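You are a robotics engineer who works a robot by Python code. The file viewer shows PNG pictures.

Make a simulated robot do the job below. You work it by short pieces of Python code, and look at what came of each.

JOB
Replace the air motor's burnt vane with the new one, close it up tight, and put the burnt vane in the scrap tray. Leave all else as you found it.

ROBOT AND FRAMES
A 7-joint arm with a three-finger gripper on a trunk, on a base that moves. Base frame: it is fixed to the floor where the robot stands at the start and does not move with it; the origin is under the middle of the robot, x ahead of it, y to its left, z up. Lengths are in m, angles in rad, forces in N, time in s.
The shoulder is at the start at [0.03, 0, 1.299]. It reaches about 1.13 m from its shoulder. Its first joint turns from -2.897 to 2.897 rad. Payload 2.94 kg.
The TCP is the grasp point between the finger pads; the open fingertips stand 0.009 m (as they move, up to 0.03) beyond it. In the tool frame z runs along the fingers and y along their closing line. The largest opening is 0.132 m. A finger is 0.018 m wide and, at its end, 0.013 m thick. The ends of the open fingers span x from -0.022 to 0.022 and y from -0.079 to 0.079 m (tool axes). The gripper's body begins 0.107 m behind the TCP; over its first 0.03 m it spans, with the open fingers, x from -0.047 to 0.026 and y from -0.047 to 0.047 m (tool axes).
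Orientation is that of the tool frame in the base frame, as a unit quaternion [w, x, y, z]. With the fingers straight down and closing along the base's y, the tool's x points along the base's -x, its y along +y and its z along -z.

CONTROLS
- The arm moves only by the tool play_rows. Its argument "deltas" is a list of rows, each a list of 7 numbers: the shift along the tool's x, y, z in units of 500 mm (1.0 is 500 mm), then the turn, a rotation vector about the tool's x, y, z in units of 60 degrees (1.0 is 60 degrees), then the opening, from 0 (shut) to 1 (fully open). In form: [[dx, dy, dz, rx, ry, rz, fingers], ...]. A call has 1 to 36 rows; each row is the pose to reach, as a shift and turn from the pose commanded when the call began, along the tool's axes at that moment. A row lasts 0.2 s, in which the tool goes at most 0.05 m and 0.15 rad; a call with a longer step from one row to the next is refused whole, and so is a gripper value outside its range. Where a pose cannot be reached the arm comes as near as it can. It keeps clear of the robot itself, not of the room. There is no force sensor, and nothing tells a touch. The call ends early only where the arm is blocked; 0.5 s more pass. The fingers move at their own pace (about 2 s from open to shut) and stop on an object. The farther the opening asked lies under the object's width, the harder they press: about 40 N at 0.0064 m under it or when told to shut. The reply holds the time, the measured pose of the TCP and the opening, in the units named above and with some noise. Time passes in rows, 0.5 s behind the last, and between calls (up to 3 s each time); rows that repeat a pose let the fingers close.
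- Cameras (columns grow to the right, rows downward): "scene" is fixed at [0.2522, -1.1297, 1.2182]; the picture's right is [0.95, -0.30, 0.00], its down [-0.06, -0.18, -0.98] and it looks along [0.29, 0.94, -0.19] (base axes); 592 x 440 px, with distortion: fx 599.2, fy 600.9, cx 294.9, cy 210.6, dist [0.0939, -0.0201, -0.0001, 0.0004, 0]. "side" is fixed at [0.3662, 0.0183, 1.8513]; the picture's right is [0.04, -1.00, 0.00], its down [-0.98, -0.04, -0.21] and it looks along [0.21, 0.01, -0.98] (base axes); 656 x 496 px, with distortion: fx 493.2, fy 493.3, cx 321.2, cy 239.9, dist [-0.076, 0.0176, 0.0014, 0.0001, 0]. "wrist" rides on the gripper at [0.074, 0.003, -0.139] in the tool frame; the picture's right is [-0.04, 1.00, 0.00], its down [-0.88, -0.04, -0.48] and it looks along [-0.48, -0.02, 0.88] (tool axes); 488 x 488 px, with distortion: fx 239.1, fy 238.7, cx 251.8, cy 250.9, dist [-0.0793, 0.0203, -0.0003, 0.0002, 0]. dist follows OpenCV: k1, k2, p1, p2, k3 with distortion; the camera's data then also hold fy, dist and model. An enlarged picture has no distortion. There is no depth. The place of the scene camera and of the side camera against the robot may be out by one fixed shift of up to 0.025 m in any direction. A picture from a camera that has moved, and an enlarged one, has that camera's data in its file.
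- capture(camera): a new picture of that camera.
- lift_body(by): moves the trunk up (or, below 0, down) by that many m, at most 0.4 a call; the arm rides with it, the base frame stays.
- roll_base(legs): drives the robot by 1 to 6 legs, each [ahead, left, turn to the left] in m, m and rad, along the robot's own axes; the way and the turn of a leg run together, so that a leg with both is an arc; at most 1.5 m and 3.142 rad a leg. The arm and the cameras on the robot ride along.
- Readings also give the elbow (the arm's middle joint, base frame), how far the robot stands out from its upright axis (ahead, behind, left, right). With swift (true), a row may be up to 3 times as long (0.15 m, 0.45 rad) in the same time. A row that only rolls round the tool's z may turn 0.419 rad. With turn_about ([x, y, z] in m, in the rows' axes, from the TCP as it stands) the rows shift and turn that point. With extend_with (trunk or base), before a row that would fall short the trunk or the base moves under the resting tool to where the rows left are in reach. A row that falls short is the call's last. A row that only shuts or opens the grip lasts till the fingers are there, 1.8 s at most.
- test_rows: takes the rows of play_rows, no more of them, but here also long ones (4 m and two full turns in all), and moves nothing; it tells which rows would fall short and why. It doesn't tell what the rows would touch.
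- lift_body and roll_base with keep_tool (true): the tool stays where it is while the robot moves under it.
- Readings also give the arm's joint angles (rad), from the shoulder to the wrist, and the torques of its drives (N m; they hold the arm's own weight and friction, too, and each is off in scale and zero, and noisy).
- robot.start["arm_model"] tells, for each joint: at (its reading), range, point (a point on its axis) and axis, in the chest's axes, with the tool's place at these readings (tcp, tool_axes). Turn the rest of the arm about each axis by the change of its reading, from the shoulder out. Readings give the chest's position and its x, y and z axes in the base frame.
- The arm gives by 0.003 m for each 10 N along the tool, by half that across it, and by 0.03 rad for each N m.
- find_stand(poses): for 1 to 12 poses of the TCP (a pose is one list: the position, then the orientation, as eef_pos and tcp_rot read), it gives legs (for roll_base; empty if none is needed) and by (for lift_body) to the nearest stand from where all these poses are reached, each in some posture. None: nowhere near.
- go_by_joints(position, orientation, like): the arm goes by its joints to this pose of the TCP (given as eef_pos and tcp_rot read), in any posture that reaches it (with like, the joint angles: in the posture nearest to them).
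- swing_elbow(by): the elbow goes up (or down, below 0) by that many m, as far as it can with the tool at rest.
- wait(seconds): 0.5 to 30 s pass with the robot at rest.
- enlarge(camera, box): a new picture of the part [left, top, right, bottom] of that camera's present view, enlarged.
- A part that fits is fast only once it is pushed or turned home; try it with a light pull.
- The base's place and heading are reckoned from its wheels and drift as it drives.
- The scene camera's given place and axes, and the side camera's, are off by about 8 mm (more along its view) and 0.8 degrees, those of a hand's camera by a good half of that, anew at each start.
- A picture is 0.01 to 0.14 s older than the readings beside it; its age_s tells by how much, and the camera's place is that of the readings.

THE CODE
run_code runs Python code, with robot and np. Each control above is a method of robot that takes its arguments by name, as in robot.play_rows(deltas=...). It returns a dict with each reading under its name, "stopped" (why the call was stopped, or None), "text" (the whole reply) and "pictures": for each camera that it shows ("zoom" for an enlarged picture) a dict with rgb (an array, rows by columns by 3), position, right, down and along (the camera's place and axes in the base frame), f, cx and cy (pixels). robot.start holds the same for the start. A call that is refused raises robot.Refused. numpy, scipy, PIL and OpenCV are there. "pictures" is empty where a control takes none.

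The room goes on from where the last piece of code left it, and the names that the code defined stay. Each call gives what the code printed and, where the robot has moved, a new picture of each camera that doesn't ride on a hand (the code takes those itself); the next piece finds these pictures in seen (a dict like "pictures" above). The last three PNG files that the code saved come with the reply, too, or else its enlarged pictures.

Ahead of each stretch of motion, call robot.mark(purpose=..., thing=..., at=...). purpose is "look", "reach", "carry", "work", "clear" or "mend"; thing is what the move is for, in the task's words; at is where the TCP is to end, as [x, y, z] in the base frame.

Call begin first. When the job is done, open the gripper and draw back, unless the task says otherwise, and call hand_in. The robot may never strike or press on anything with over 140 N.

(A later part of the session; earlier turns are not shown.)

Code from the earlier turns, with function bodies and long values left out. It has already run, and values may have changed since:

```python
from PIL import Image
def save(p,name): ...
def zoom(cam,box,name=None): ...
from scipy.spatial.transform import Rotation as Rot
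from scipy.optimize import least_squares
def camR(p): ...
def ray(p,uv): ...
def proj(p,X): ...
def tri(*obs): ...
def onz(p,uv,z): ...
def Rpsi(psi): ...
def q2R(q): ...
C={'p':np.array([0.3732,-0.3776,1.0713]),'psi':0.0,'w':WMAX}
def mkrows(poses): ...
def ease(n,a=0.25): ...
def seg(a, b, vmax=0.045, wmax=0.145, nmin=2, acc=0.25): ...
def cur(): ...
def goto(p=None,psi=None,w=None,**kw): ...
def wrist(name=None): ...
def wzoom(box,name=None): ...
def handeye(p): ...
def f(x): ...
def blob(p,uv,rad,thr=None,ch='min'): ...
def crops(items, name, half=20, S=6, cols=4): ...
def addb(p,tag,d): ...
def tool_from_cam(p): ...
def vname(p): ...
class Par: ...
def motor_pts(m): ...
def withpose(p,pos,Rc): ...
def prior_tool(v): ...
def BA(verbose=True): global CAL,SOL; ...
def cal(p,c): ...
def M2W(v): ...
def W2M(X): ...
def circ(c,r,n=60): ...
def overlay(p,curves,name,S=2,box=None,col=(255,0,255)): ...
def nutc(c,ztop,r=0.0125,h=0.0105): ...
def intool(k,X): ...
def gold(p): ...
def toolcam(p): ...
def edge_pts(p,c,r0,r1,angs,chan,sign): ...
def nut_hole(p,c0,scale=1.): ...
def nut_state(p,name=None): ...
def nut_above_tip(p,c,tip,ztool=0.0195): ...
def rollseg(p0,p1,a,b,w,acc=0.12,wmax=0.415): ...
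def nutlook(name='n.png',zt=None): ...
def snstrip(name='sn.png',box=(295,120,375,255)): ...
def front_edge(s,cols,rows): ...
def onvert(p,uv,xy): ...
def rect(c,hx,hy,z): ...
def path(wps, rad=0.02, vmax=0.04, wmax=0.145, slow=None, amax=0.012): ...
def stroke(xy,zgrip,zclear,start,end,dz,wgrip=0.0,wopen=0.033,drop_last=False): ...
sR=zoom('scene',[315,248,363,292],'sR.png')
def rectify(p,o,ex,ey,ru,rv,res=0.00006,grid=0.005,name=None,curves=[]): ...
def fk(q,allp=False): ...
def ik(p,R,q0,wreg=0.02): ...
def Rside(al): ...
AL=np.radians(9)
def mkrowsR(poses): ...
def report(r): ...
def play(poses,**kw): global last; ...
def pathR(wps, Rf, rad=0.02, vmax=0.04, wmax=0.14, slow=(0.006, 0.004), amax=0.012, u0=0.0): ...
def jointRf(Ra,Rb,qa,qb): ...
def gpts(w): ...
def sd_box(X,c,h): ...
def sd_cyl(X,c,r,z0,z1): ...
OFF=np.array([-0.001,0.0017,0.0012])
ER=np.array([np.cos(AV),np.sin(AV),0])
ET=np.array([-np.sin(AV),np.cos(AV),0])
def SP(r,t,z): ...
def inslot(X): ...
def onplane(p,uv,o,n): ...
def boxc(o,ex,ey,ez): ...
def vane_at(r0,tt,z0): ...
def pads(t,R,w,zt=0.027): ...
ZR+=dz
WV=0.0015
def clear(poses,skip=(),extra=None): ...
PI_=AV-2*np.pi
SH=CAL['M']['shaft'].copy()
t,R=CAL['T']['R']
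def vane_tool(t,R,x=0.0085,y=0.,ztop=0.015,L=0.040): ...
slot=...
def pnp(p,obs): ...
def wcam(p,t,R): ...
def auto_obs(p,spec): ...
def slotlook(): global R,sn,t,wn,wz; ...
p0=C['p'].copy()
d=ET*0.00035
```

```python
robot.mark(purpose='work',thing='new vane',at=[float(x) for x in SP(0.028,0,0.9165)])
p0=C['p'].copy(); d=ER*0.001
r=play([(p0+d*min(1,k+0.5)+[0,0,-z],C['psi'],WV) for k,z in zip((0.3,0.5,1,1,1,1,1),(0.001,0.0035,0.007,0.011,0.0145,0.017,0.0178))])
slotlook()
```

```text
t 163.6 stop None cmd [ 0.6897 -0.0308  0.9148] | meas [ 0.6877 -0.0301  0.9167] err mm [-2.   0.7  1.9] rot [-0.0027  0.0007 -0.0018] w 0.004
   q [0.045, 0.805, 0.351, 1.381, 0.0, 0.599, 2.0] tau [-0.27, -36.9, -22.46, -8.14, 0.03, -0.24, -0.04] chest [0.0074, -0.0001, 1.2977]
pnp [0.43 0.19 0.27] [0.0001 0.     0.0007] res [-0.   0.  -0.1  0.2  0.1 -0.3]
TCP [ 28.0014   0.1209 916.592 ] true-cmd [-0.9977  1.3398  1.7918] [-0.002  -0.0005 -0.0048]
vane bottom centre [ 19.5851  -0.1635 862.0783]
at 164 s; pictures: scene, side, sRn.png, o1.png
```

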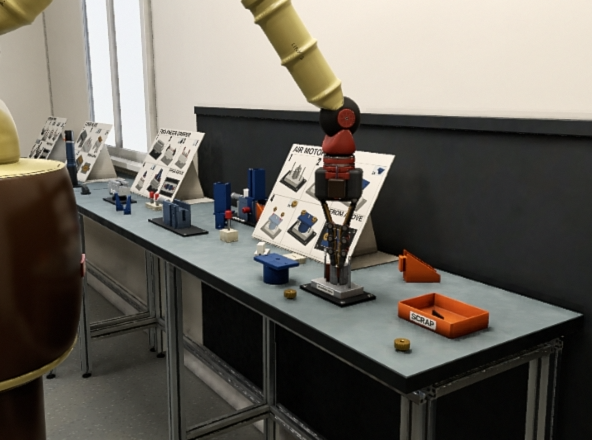

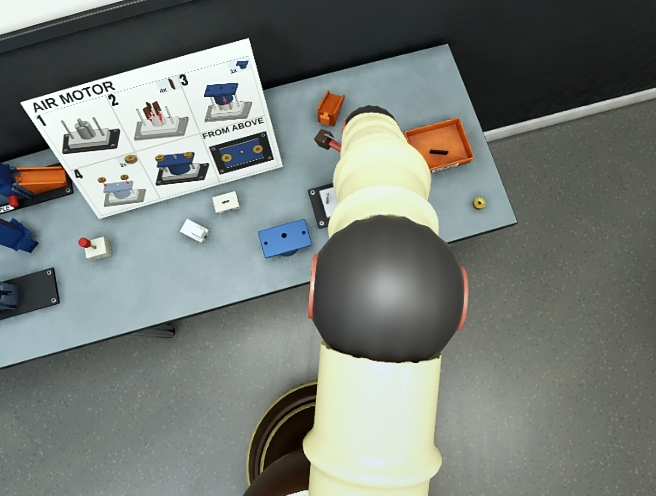

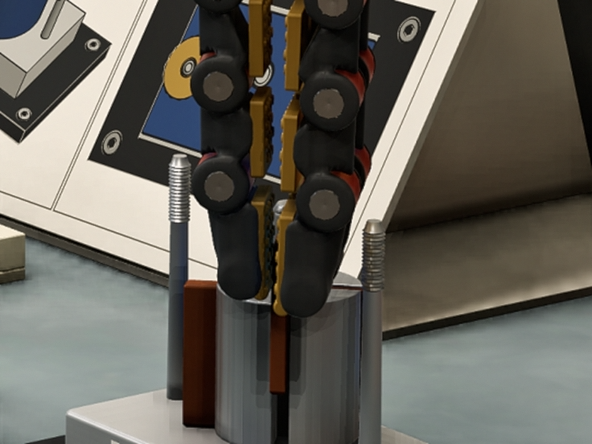

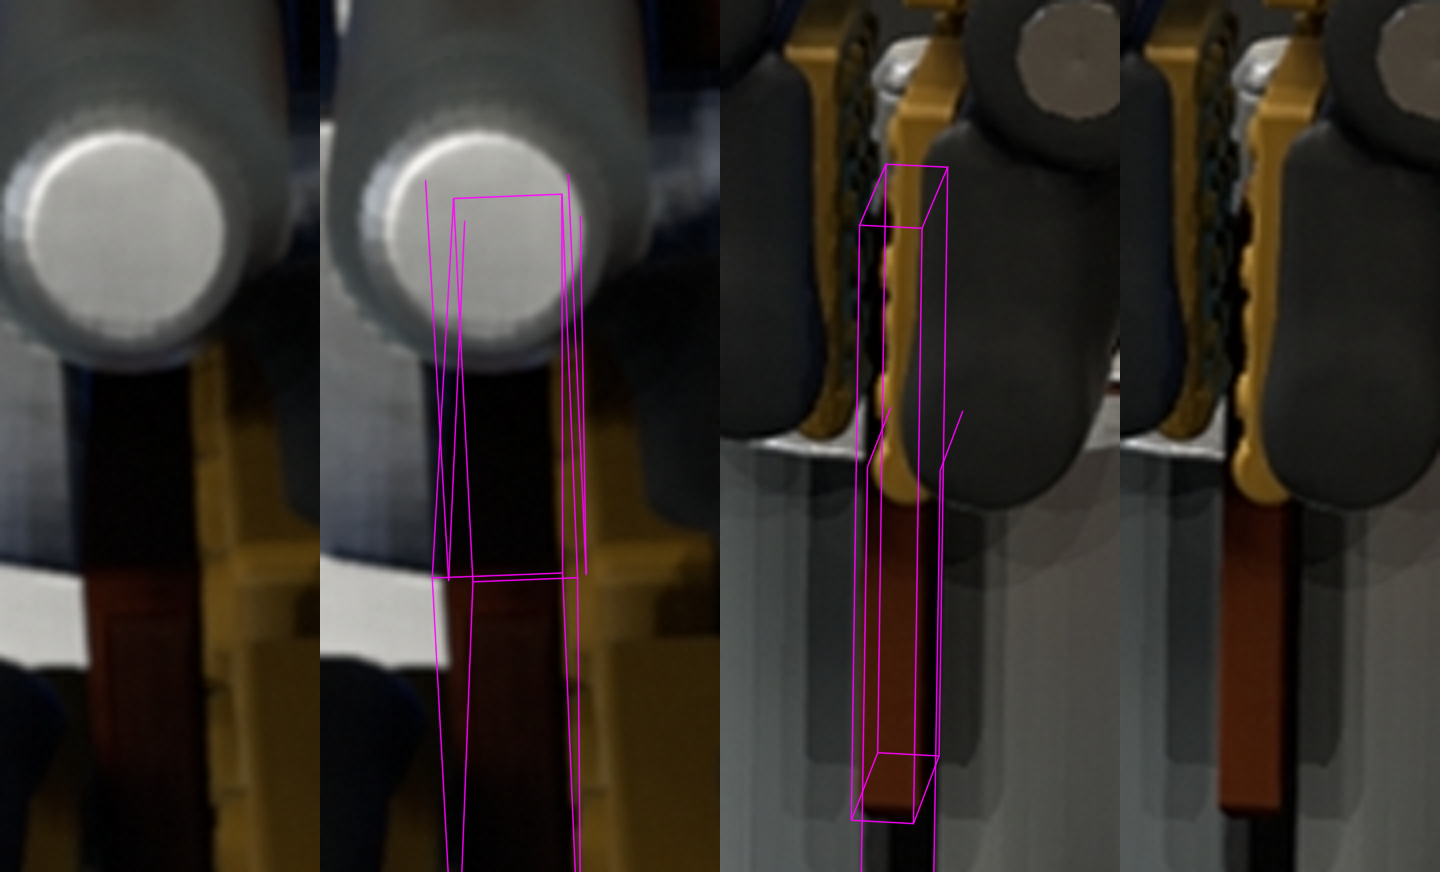

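```python
r=play([(C['p'].copy(),C['psi'],0.0085)])
sn=zoom('scene',[312,240,368,296],'sRn.png'); wn=wzoom([208,175,290,257],'wn.png')
```

```text
t 164.3 stop None cmd [ 0.6897 -0.0308  0.9148] | meas [ 0.6876 -0.0302  0.9171] err mm [-2.1  0.6  2.3] rot [-0.0027  0.0007 -0.0018] w 0.0084
   q [0.045, 0.805, 0.349, 1.381, -0.002, 0.6, 2.0] tau [-0.25, -37.06, -22.08, -9.12, 0.04, 0.0, -0.06] chest [0.0073, -0.0001, 1.2978]
at 164 s; pictures: scene, side, sRn.png, wn.png
```

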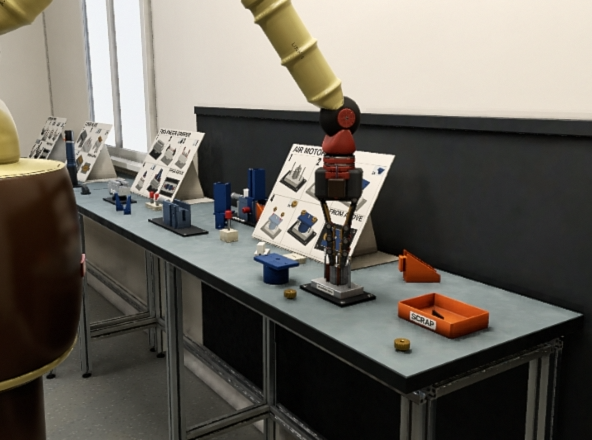

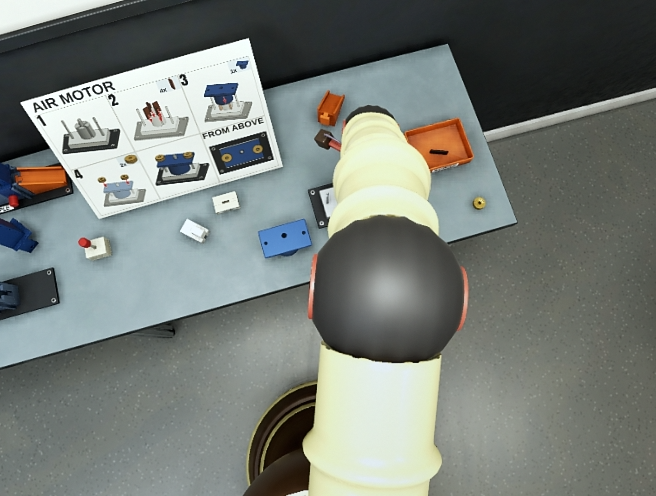

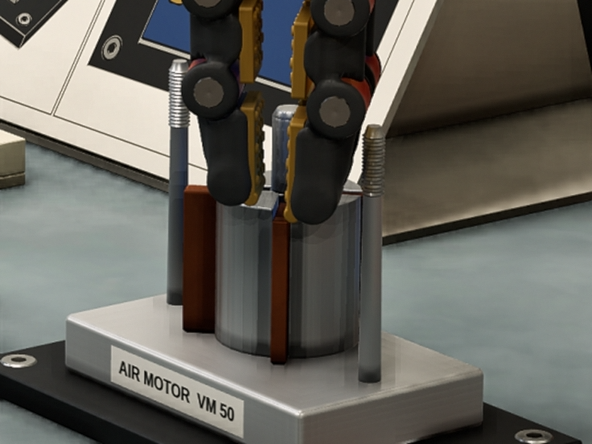

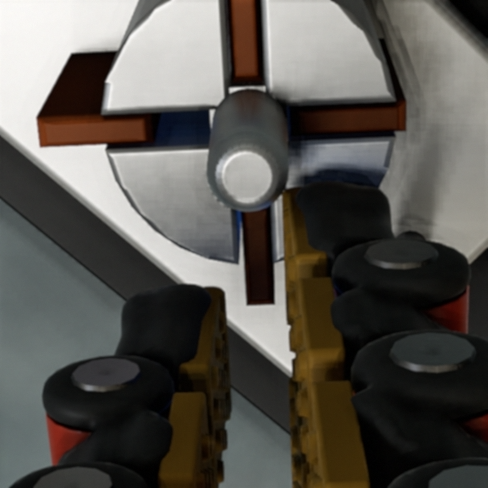

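```python
wz=wzoom([165,85,335,255])
t,R=pnp(wz,auto_obs(wz,{'scrFL':(.0045,.5),'scrNL':(.0045,.5),'scrFR':(.0045,.5)}))
X,e=tri((wcam(wn,t,R),(260.5,304)),(cal(sn,'scene'),(279,221))); print(inslot(X),e)
print('brown outer',inslot(onz(wcam(wn,t,R),(38,131),ZR-0.0005)),'new outer',inslot(onz(wcam(wn,t,R),(260.5,304),ZR-0.0005)))
sOld=cal(sR,'scene'); sNew=cal(zoom('scene',[315,248,363,292]),'scene')
vv=vane_at(.0126,0,0.8438)
Image.fromarray(np.hstack([overlay(s,[],None,S=3,box=[230,160,340,400]) for s in(sOld,sNew)]+[overlay(s,vv,None,S=3,box=[230,160,340,400]) for s in(sOld,sNew)])).save('o1.png')
```

```text
pnp [0.34 0.15 0.34] [0.0001 0.     0.0007] res [-0.1  0.  -0.1  0.2  0.2 -0.3]
[ 25.2786   0.3915 882.6559] [0.0001, 0.0001]
brown outer [ -0.2006 -27.24   882.8002] new outer [ 25.2101   0.482  882.8002]
at 164 s; pictures: o1.png
```

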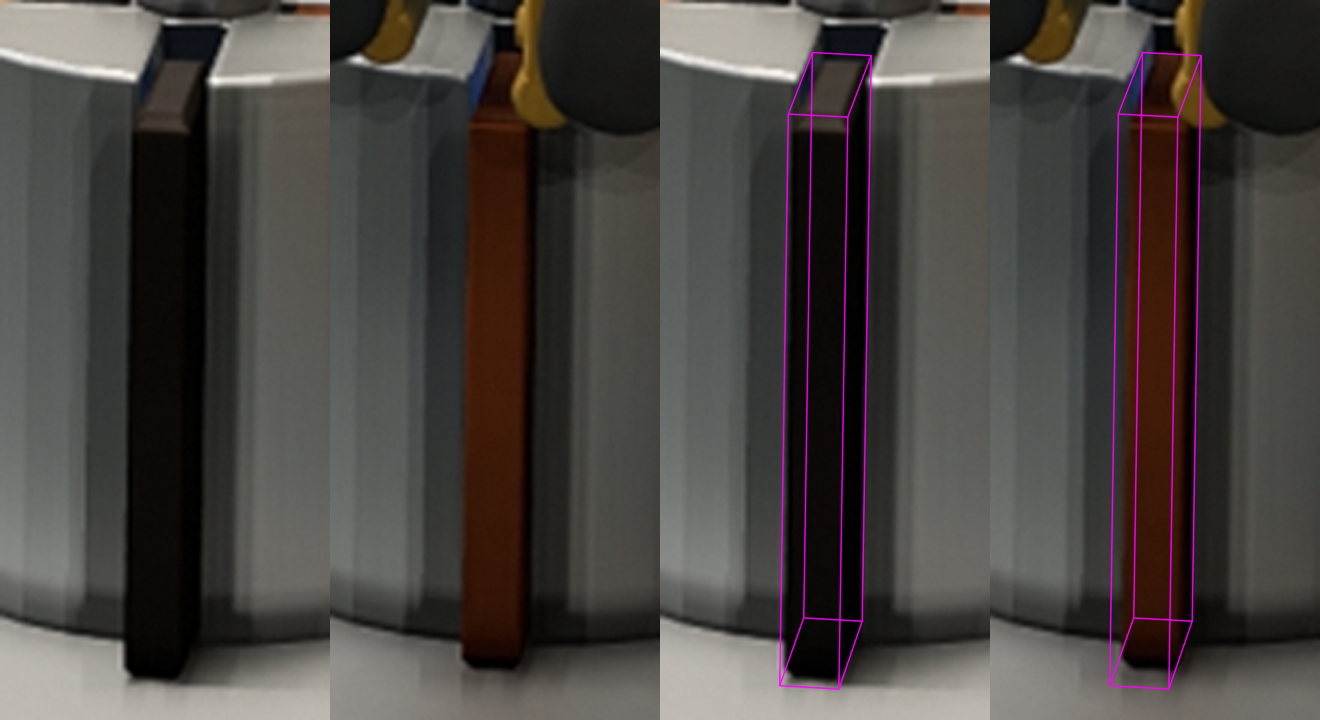

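```python
ZB=0.8438
Rs0=C['R'].copy(); e0=Rot.from_matrix(Rs0@Rside(np.pi/2).T).as_rotvec()
alf=lambda u:np.pi/2+(AL-np.pi/2)*u
Rf=lambda u:Rot.from_rotvec(e0*(1-u)).as_matrix()@Rside(alf(u))
def tipcmd(r_,z_,u): return SP(r_,0,z_)-Rf(u)[:,2]*0.0278-OFF
RS=Rside(AL)
poses=pathR([(tipcmd(0.034,0.897,0.12),0.12,0.0095),(tipcmd(0.043,0.892,0.5),0.5,0.011),(tipcmd(0.042,0.8745,0.92),0.92,0.011),(tipcmd(0.033,0.8712,1),1,0.011)],Rf,rad=[0.006,0.015,0.008],vmax=0.02,amax=0.006,slow=(0.004,0.003))
print(len(poses),poses[-1][0]); 
fine=[]
for a,b in zip([(C['p'],C['R'],C['w'])]+poses[:-1],poses):
    for k in(0.25,.5,.75,1): fine.append((a[0]+(b[0]-a[0])*k,Rot.from_rotvec(Rot.from_matrix(b[1]@a[1].T).as_rotvec()*k).as_matrix()@a[1],b[2]))
def fingerpts(w):
    g=lambda xs,ys,zs:np.array(np.meshgrid(xs,ys,zs)).reshape(3,-1).T
    out=[g(np.linspace(-.022,.022,23),[w/2+.0136],np.linspace(.027,-.05,30)),g(np.linspace(-.022,.022,23),[w/2],[.0278])]
    for zc in(-.0015,-.0275):
        for a in np.linspace(-1.5,1.5,13): out.append(g(np.linspace(-.0234,.0234,24),[w/2+.0129+.0074*np.cos(a)],[zc+.0074*np.sin(a)]))
    return np.vstack(out)
def fineclear(fine):
    o=[]
    for p,R,w in fine:
        X=p+OFF+fingerpts(w)@R.T; o.append((sd_cyl(X,CAL['M']['studR'],.003,.83,.9100).min(),sd_cyl(X,SH,.019,.83,ZR).min(),sd_cyl(X,SH,.0045,.83,.9054).min(),X[:,2].min()-ZB))
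    return (np.array(o)*1e3).round(1)
print(fineclear(fine)[::3].T); clear(poses); print(robot.test_rows(deltas=mkrowsR(poses))['text'])
```

```text
12 [ 0.6749 -0.0601  0.8743]
[[ 2.2  3.5  3.2  3.   2.8  2.8  2.6  2.5  2.5  2.5  2.5  2.5  2.6  3.2  2.6  2.5]
 [ 6.1  9.8 13.9 15.9 17.  18.  18.8 19.3 19.6 19.6 19.1 18.8 18.8 18.9 16.4 14. ]
 [ 3.4  5.3  8.2 10.6 12.8 15.2 17.4 19.5 21.5 23.4 24.9 26.7 28.4 30.1 28.7 26.9]
 [44.9 46.6 47.1 45.4 42.5 39.5 36.4 33.  29.5 25.9 21.9 17.9 14.2 10.8  8.1  6.4]]
{'table': (22.7, 11), 'plate': (21.0, 11), 'block': (7.3, 11), 'rotor': (10.1, 0), 'shaft': (5.3, 0), 'studL': (44.2, 0), 'studR': (2.6, 8)}
every row is in reach
at 164 s; pictures: scene, side
```

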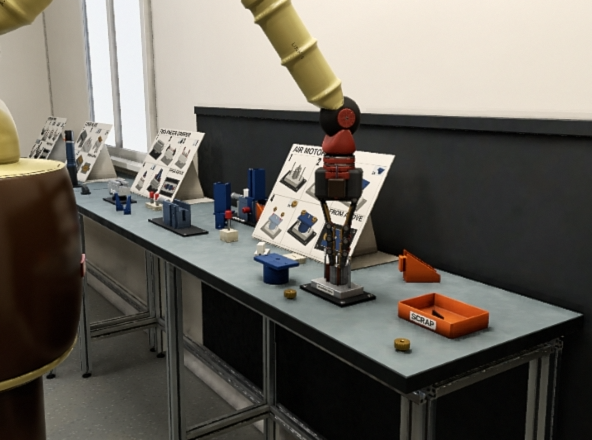

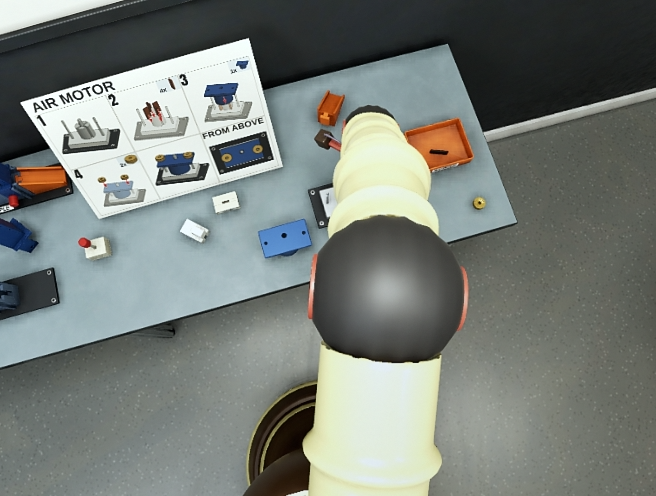

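```python
poses=pathR([(tipcmd(0.034,0.899,0.1)-ET*0.002,0.1,0.0095),(tipcmd(0.046,0.894,0.5)-ET*0.006,0.5,0.011),(tipcmd(0.046,0.876,0.95)-ET*0.004,0.95,0.011),(tipcmd(0.034,0.8714,1),1,0.011)],Rf,rad=[0.006,0.015,0.008],vmax=0.02,wmax=0.115,amax=0.005,slow=(0.004,0.003))
print(len(poses)); clear(poses)
robot.mark(purpose='mend',thing='new vane',at=[0.679,-0.049,0.874])
r=play(poses)
def sidelook(name='o1.png'):
    global t,R,dS,wS
    dS=zoom('side',[335,172,400,222]); c=cal(dS,'side'); wS=wzoom([170,135,340,305],'wS.png')
    t0,R0=prior_tool(wS); w=last['gripper_width']; obs=[]
    for x,sd,z,dy in[(.0234,1,-.0017,.0129),(.0234,1,-.0278,.0135),(.0104,-1,-.0017,.0129),(.0104,-1,-.0278,.0135)]:
        L=np.array([x,sd*(w/2+dy),z]); q=proj(c,t0+R0@L)
        if 25<q[0]<630 and 25<q[1]<478:
            q=blob(dS,q,18,.5); q=blob(dS,q,18,.5); obs.append((L,q))
    s=least_squares(lambda x:np.concatenate([(proj(c,t0+x+R0@L)-q)/0.7 for L,q in obs]+[x/0.0008]),np.zeros(3),x_scale=1e-3)
    t,R=t0+s.x,R0; print('side fit',(s.x*1e3).round(2),s.fun[:-3].round(1),'TCP',inslot(t),'true-cmd',(t-C['p'])*1e3,'rotor edge in tool',R.T@(SP(.019,0,ZR)-t)*1e3)
    rectify(c,SP(0,0,0.8828),ER,ET,(0,0.045),(-0.02,0.018),res=0.00005,name=name)
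sidelook()
```

```text
15
{'table': (22.9, 14), 'plate': (21.2, 14), 'block': (7.5, 14), 'rotor': (10.2, 0), 'shaft': (4.6, 0), 'studL': (43.3, 0), 'studR': (2.7, 14)}
t 168.0 stop None cmd [ 0.6744 -0.061   0.8745] | meas [ 0.6738 -0.0608  0.8759] err mm [-0.6  0.2  1.4] rot [ 0.0044 -0.0016 -0.0001] w 0.0101
   q [0.518, 1.197, 0.579, 1.023, 1.477, 1.443, 0.34] tau [1.28, -37.86, -18.74, -5.11, 0.65, 2.26, -0.05] chest [0.0066, -0.0019, 1.2991]
side fit [ 0.85 -0.57 -0.28] [ 0.5 -1.4  0.9 -1.1 -1.1  1.4 -0.4  1.2] TCP [ 62.8673   0.9798 874.9865] true-cmd [-0.7638 -0.0003  0.4376] rotor edge in tool [14.8643 -1.0331 42.0999]
at 168 s; pictures: scene, side, wS.png, o1.png
```

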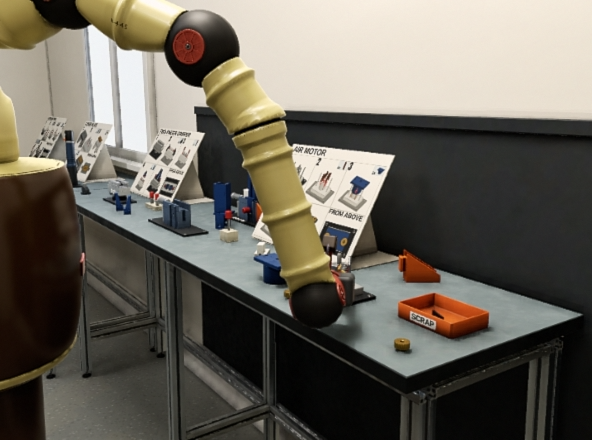

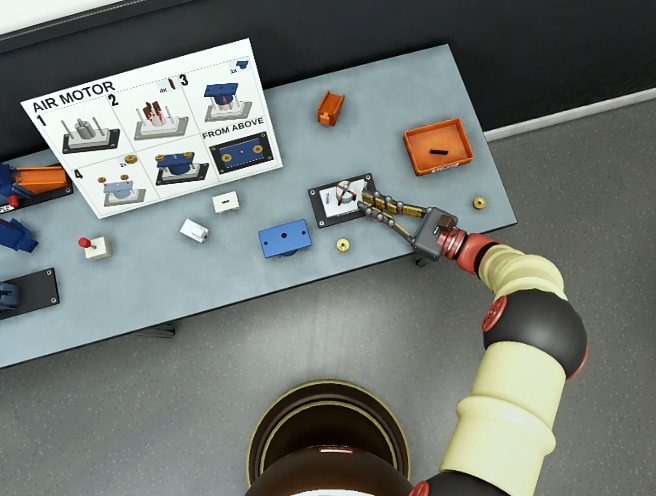

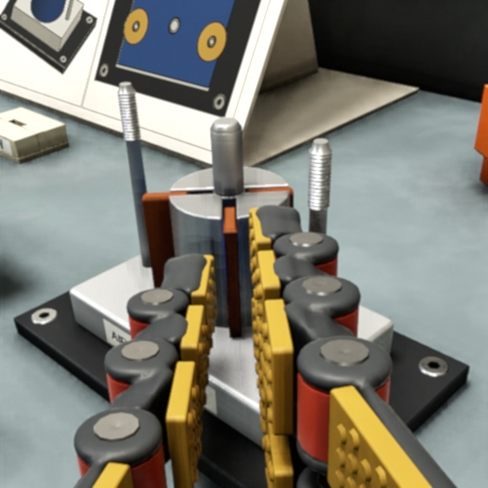

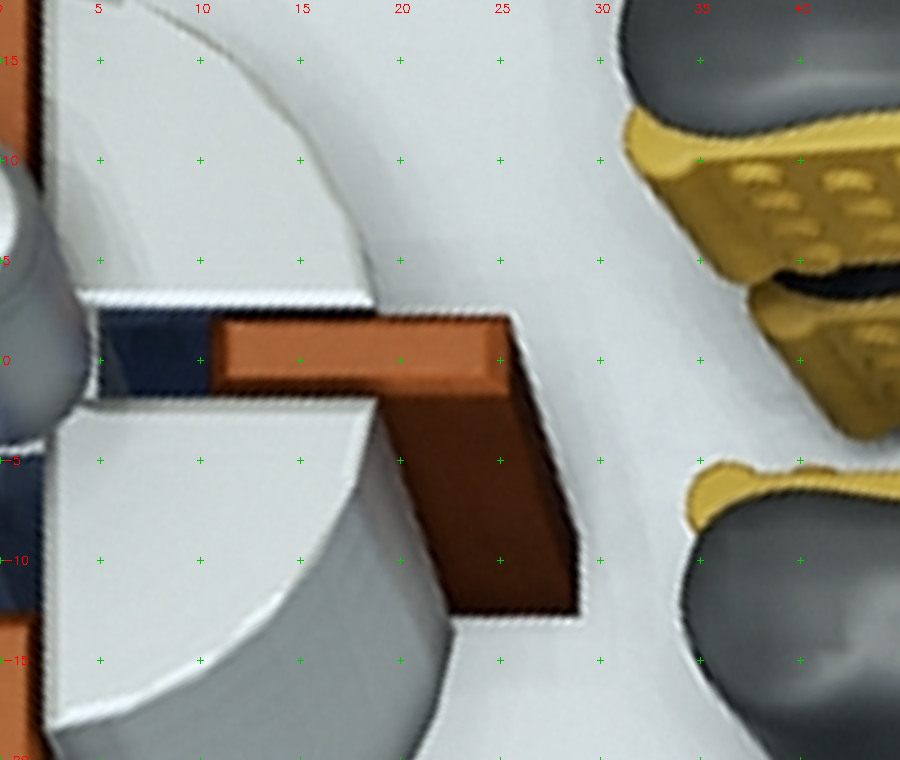

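```python
p0=C['p'].copy(); lat=RS@np.array([0.001,-0.0007,0]); d=RS@np.array([0,0,0.0132])
r=play([(p0+d*k+lat*min(1,2*k),RS,0.011) for k in(0.3,0.62,0.87,1.0)])
sidelook()
```

```text
t 169.8 stop None cmd [ 0.6798 -0.0489  0.8735] | meas [ 0.6782 -0.0453  0.8757] err mm [-1.6  3.6  2.2] rot [ 0.0016  0.     -0.0014] w 0.0101
   q [0.492, 1.196, 0.583, 1.026, 1.497, 1.433, 0.335] tau [0.61, -37.03, -18.42, -5.56, 0.6, 2.38, -0.07] chest [0.0068, -0.0016, 1.2991]
side fit [-0.2  -0.75 -0.56] [ 0.8 -1.4  1.  -0.8 -1.3  1.  -0.8  1.1] TCP [ 48.0481  -1.4604 873.5575] true-cmd [-1.5805  2.2364  0.0859] rotor edge in tool [14.1275  1.4506 27.1874]
at 170 s; pictures: scene, side, wS.png, o1.png
```

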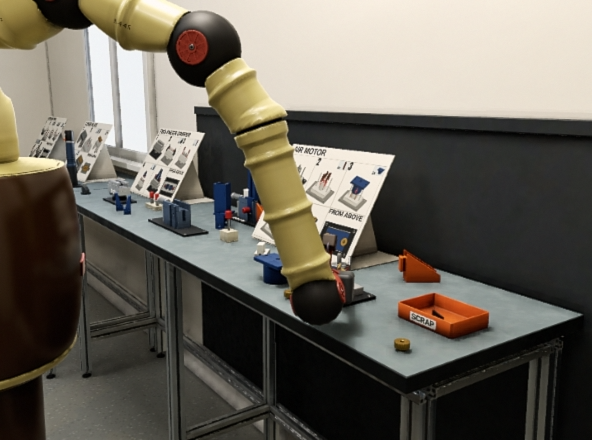

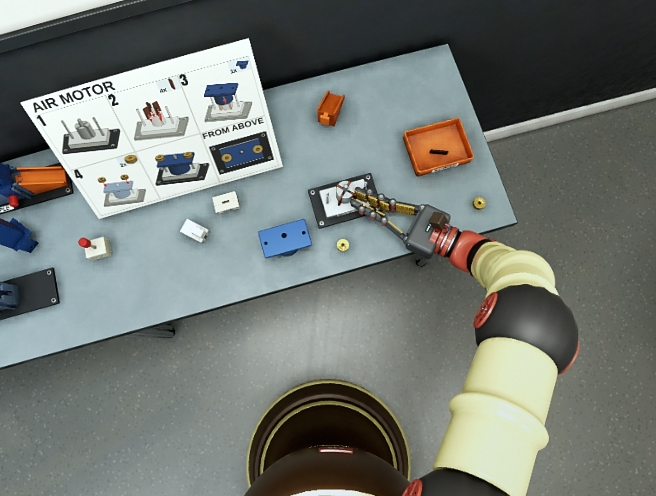

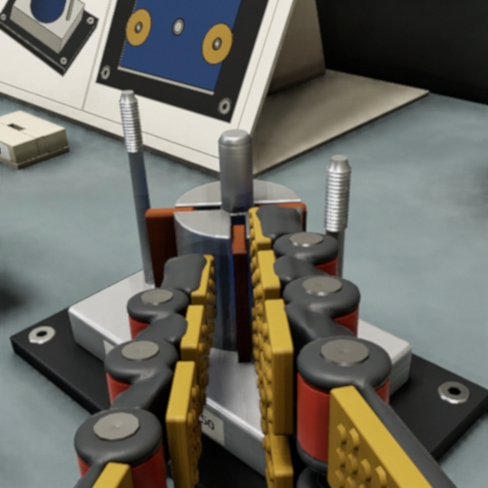

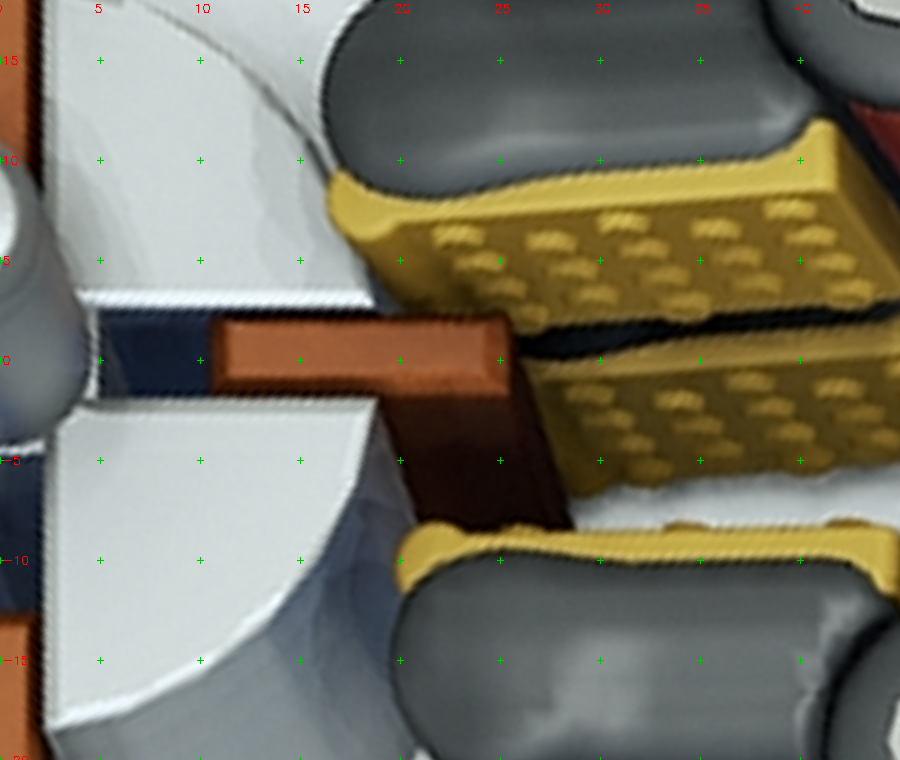

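```python
p0=C['p'].copy()
r=play([(p0+RS@np.array([0,0.0007,0.0]),RS,0.011)])
sidelook()
```

```text
t 170.4 stop None cmd [ 0.6804 -0.0492  0.8735] | meas [ 0.6799 -0.0465  0.8759] err mm [-0.5  2.7  2.4] rot [ 0.0016  0.     -0.0014] w 0.0101
   q [0.492, 1.196, 0.581, 1.023, 1.497, 1.433, 0.337] tau [0.45, -37.29, -17.85, -5.71, 0.53, 2.5, 0.04] chest [0.0067, -0.0017, 1.2991]
side fit [ 0.31  0.13 -0.58] [ 1.  -1.6  1.4 -0.8 -1.5  1.  -0.9  1.4] TCP [ 47.612   -0.2549 874.6549] true-cmd [-0.9325  2.3966  1.1832] rotor edge in tool [12.9415  0.2337 26.9429]
at 170 s; pictures: scene, side, wS.png, o1.png
```

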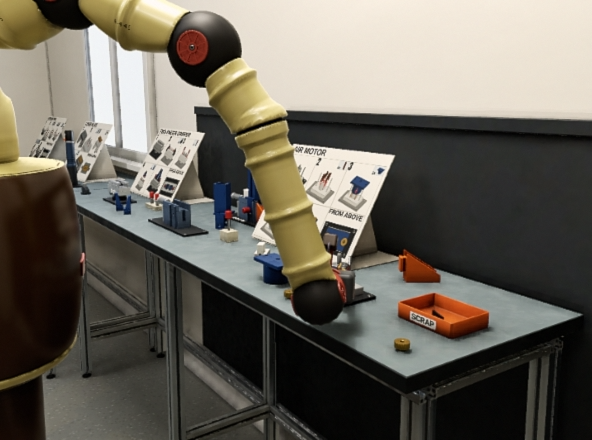

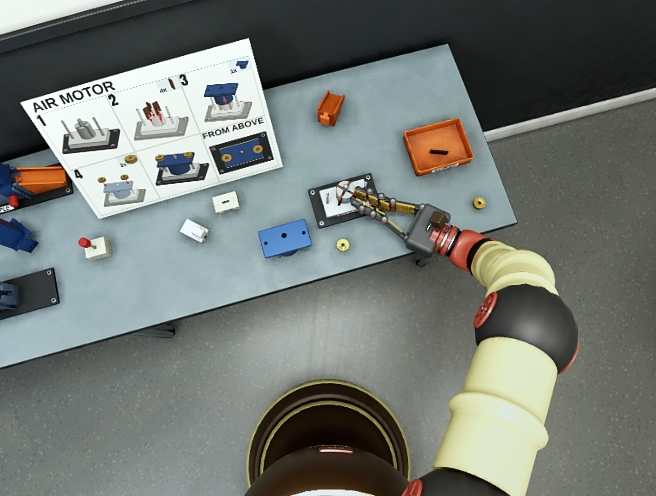

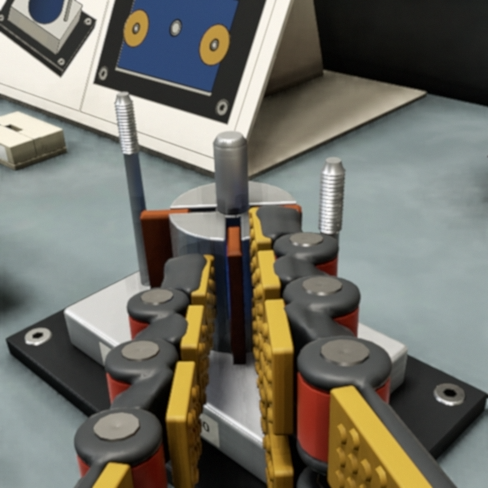

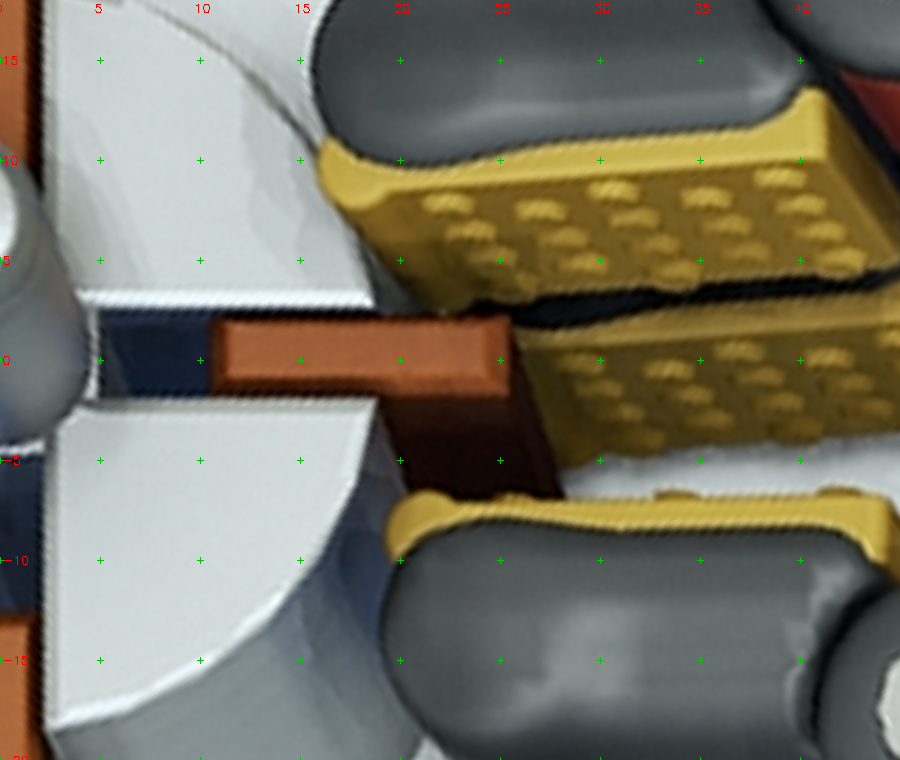

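```python
p0=C['p'].copy(); p1=p0+ER*0.0006
r=play([(p1,RS,0.011),(p1,RS,0.011),(p1,RS,WV),(p1+ER*0.0006,RS,WV),(p1+ER*0.0012,RS,WV)])
sidelook()
```

```text
t 172.3 stop None cmd [ 0.6796 -0.0508  0.8735] | meas [ 0.6809 -0.0484  0.8755] err mm [1.3 2.4 2. ] rot [0.0049 0.0005 0.0017] w 0.0039
   q [0.496, 1.196, 0.581, 1.025, 1.494, 1.435, 0.34] tau [0.63, -36.98, -18.49, -6.19, 0.6, 2.47, -0.03] chest [0.007, -0.0016, 1.2991]
side fit [-1.   -1.24 -1.64] [ 2.3 -4.1  2.5 -3.9 -2.7  3.7 -2.5  4. ] TCP [ 50.316    0.0166 873.2407] true-cmd [-1.0992  1.4676 -0.2309] rotor edge in tool [14.7272 -0.0357 29.4108]
at 172 s; pictures: scene, side, wS.png, o1.png
```

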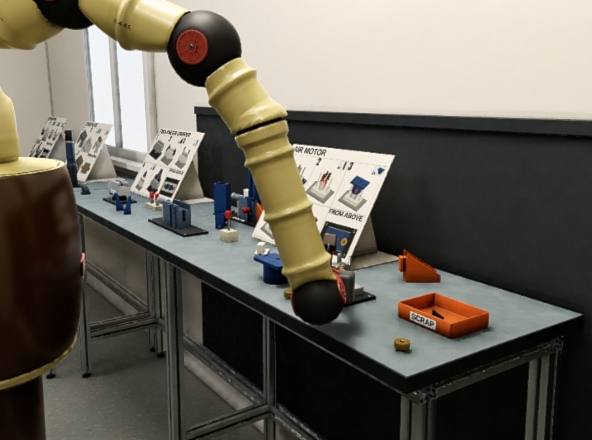

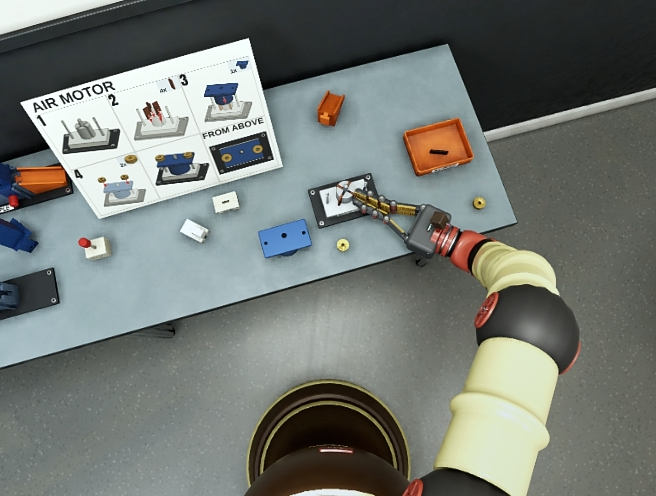

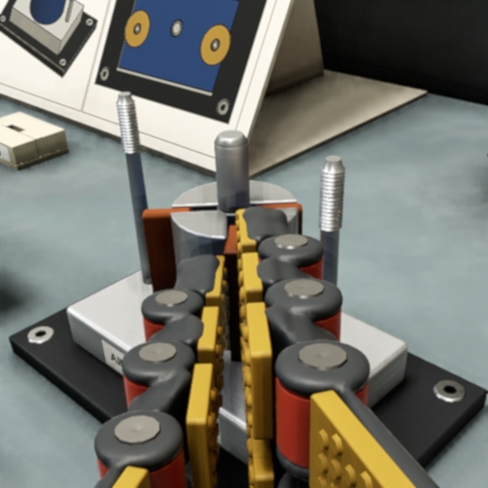

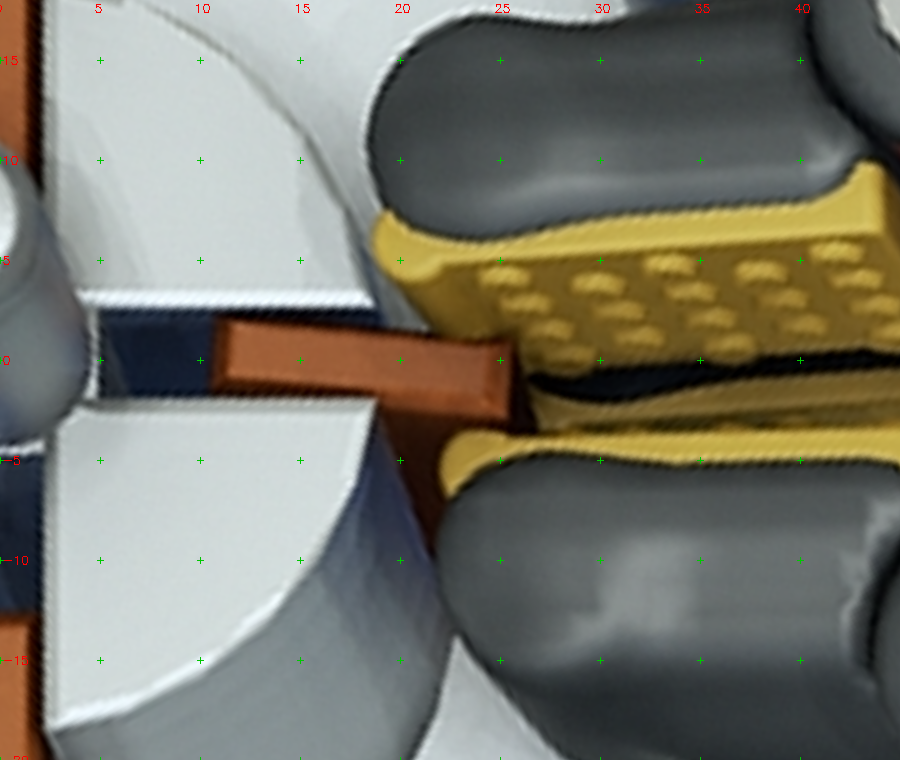

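```python
p1=C['p'].copy()
r=play([(p1+ER*0.0008+ET*0.0001,RS,WV),(p1+ER*0.0016+ET*0.0002,RS,WV)])
sidelook()
```

```text
t 173.1 stop None cmd [ 0.679  -0.0523  0.8735] | meas [ 0.6781 -0.0508  0.8755] err mm [-0.9  1.5  2. ] rot [ 0.0038 -0.0002  0.003 ] w 0.0039
   q [0.499, 1.199, 0.579, 1.021, 1.489, 1.438, 0.342] tau [1.13, -37.34, -18.97, -6.43, 1.06, 1.67, -0.17] chest [0.0063, -0.0015, 1.2991]
side fit [-0.89 -0.2  -1.75] [ 2.3 -4.2  2.6 -3.9 -2.6  3.8 -2.4  4.1] TCP [ 52.6602  -0.0822 873.9947] true-cmd [-1.7024  0.9391  0.5231] rotor edge in tool [14.3113  0.1586 31.8554]
at 173 s; pictures: scene, side, wS.png, o1.png
```

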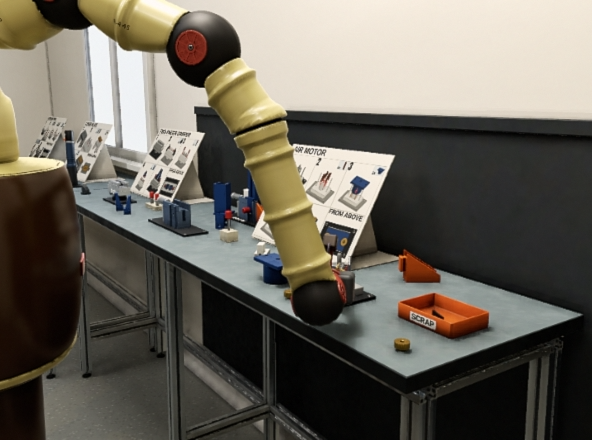

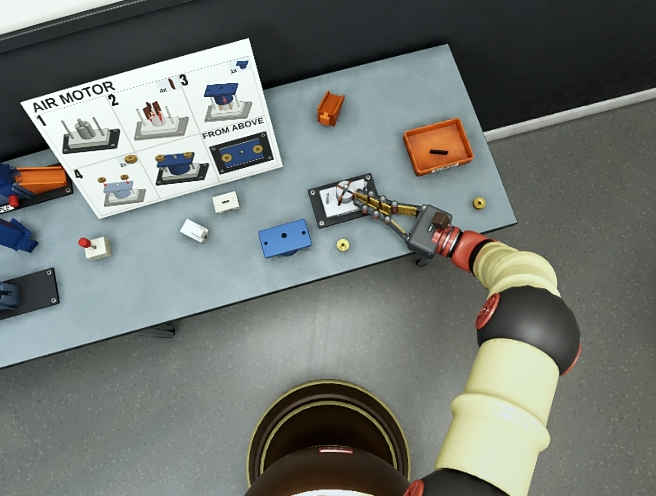

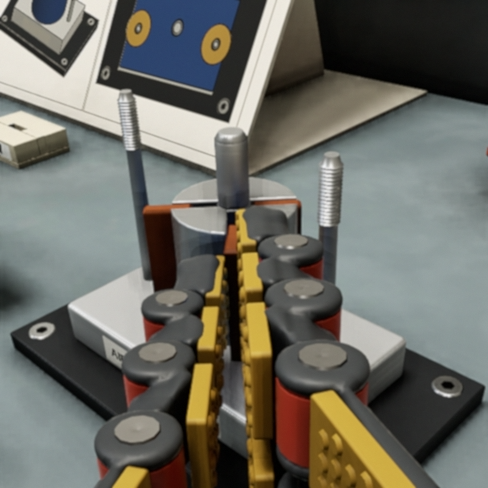

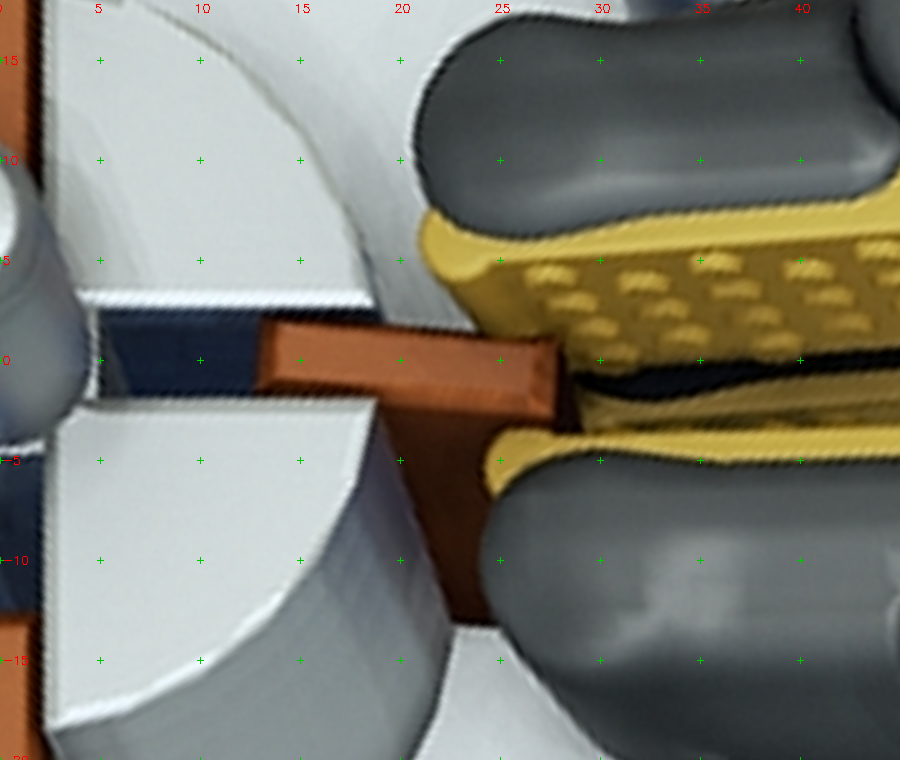

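```python
p1=C['p'].copy()
r=play([(p1-ER*0.0003+ET*0.0006,RS,WV)])
sidelook()
```

```text
t 173.3 stop None cmd [ 0.6797 -0.0523  0.8735] | meas [ 0.6781 -0.0508  0.8755] err mm [-1.6  1.5  2. ] rot [0.0069 0.0002 0.0036] w 0.0039
   q [0.499, 1.201, 0.579, 1.019, 1.491, 1.44, 0.342] tau [-0.35, -35.77, -19.0, -6.06, 0.95, 1.59, -0.05] chest [0.0062, -0.0014, 1.2991]
side fit [-0.93 -0.26 -1.77] [ 2.2 -4.2  2.6 -4.  -2.7  3.8 -2.2  4.1] TCP [ 52.7211  -0.0809 873.9909] true-cmd [-2.3996  0.888   0.5193] rotor edge in tool [14.2792  0.1543 31.9353]
at 173 s; pictures: scene, side, wS.png, o1.png
```

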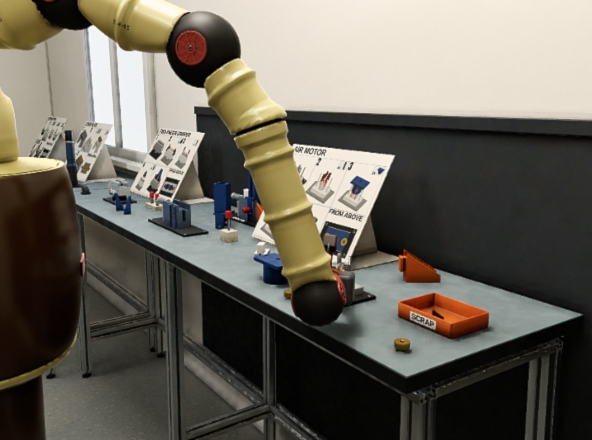

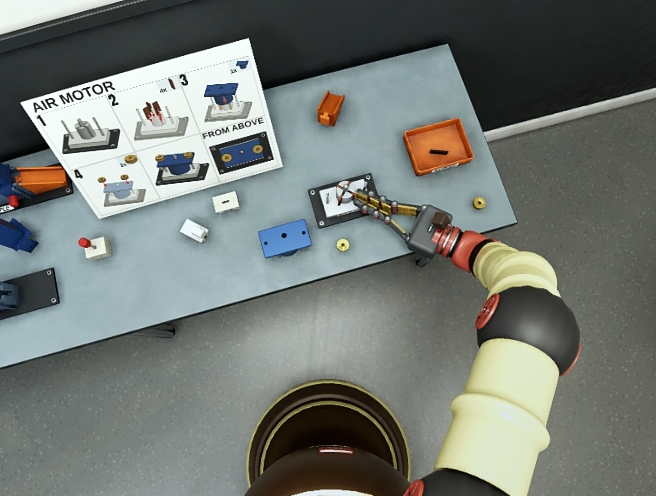

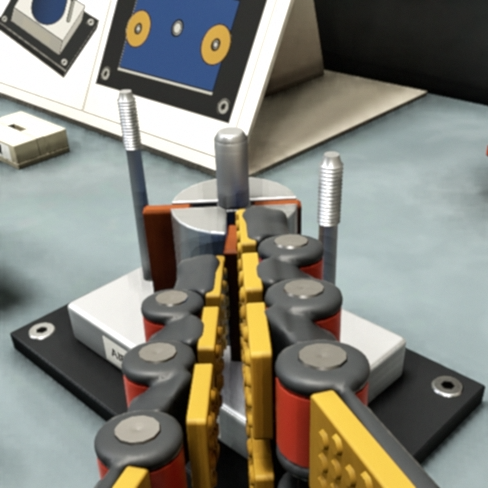

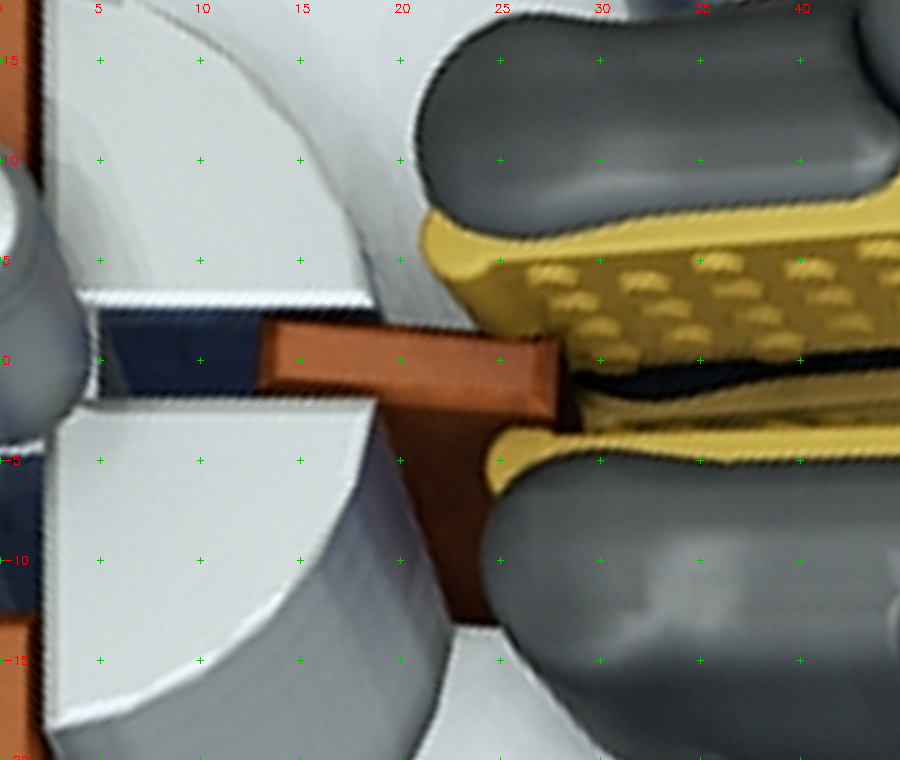

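```python
last=robot.wait(seconds=0.5); report(last); sidelook()
```

```text
t 173.8 stop None cmd [ 0.6797 -0.0523  0.8735] | meas [ 0.6781 -0.0509  0.8755] err mm [-1.6  1.4  2. ] rot [0.0069 0.0002 0.0036] w 0.0039
   q [0.499, 1.201, 0.578, 1.019, 1.491, 1.44, 0.342] tau [0.51, -35.86, -18.36, -6.0, 0.99, 1.48, -0.1] chest [0.0068, -0.0016, 1.299]
side fit [-0.91 -0.23 -1.77] [ 2.3 -4.2  2.7 -4.  -2.7  3.8 -2.4  4.1] TCP [ 52.7686  -0.0158 873.9454] true-cmd [-2.363   0.8163  0.4738] rotor edge in tool [14.3289  0.0851 31.9766]
at 174 s; pictures: scene, side, wS.png, o1.png
```

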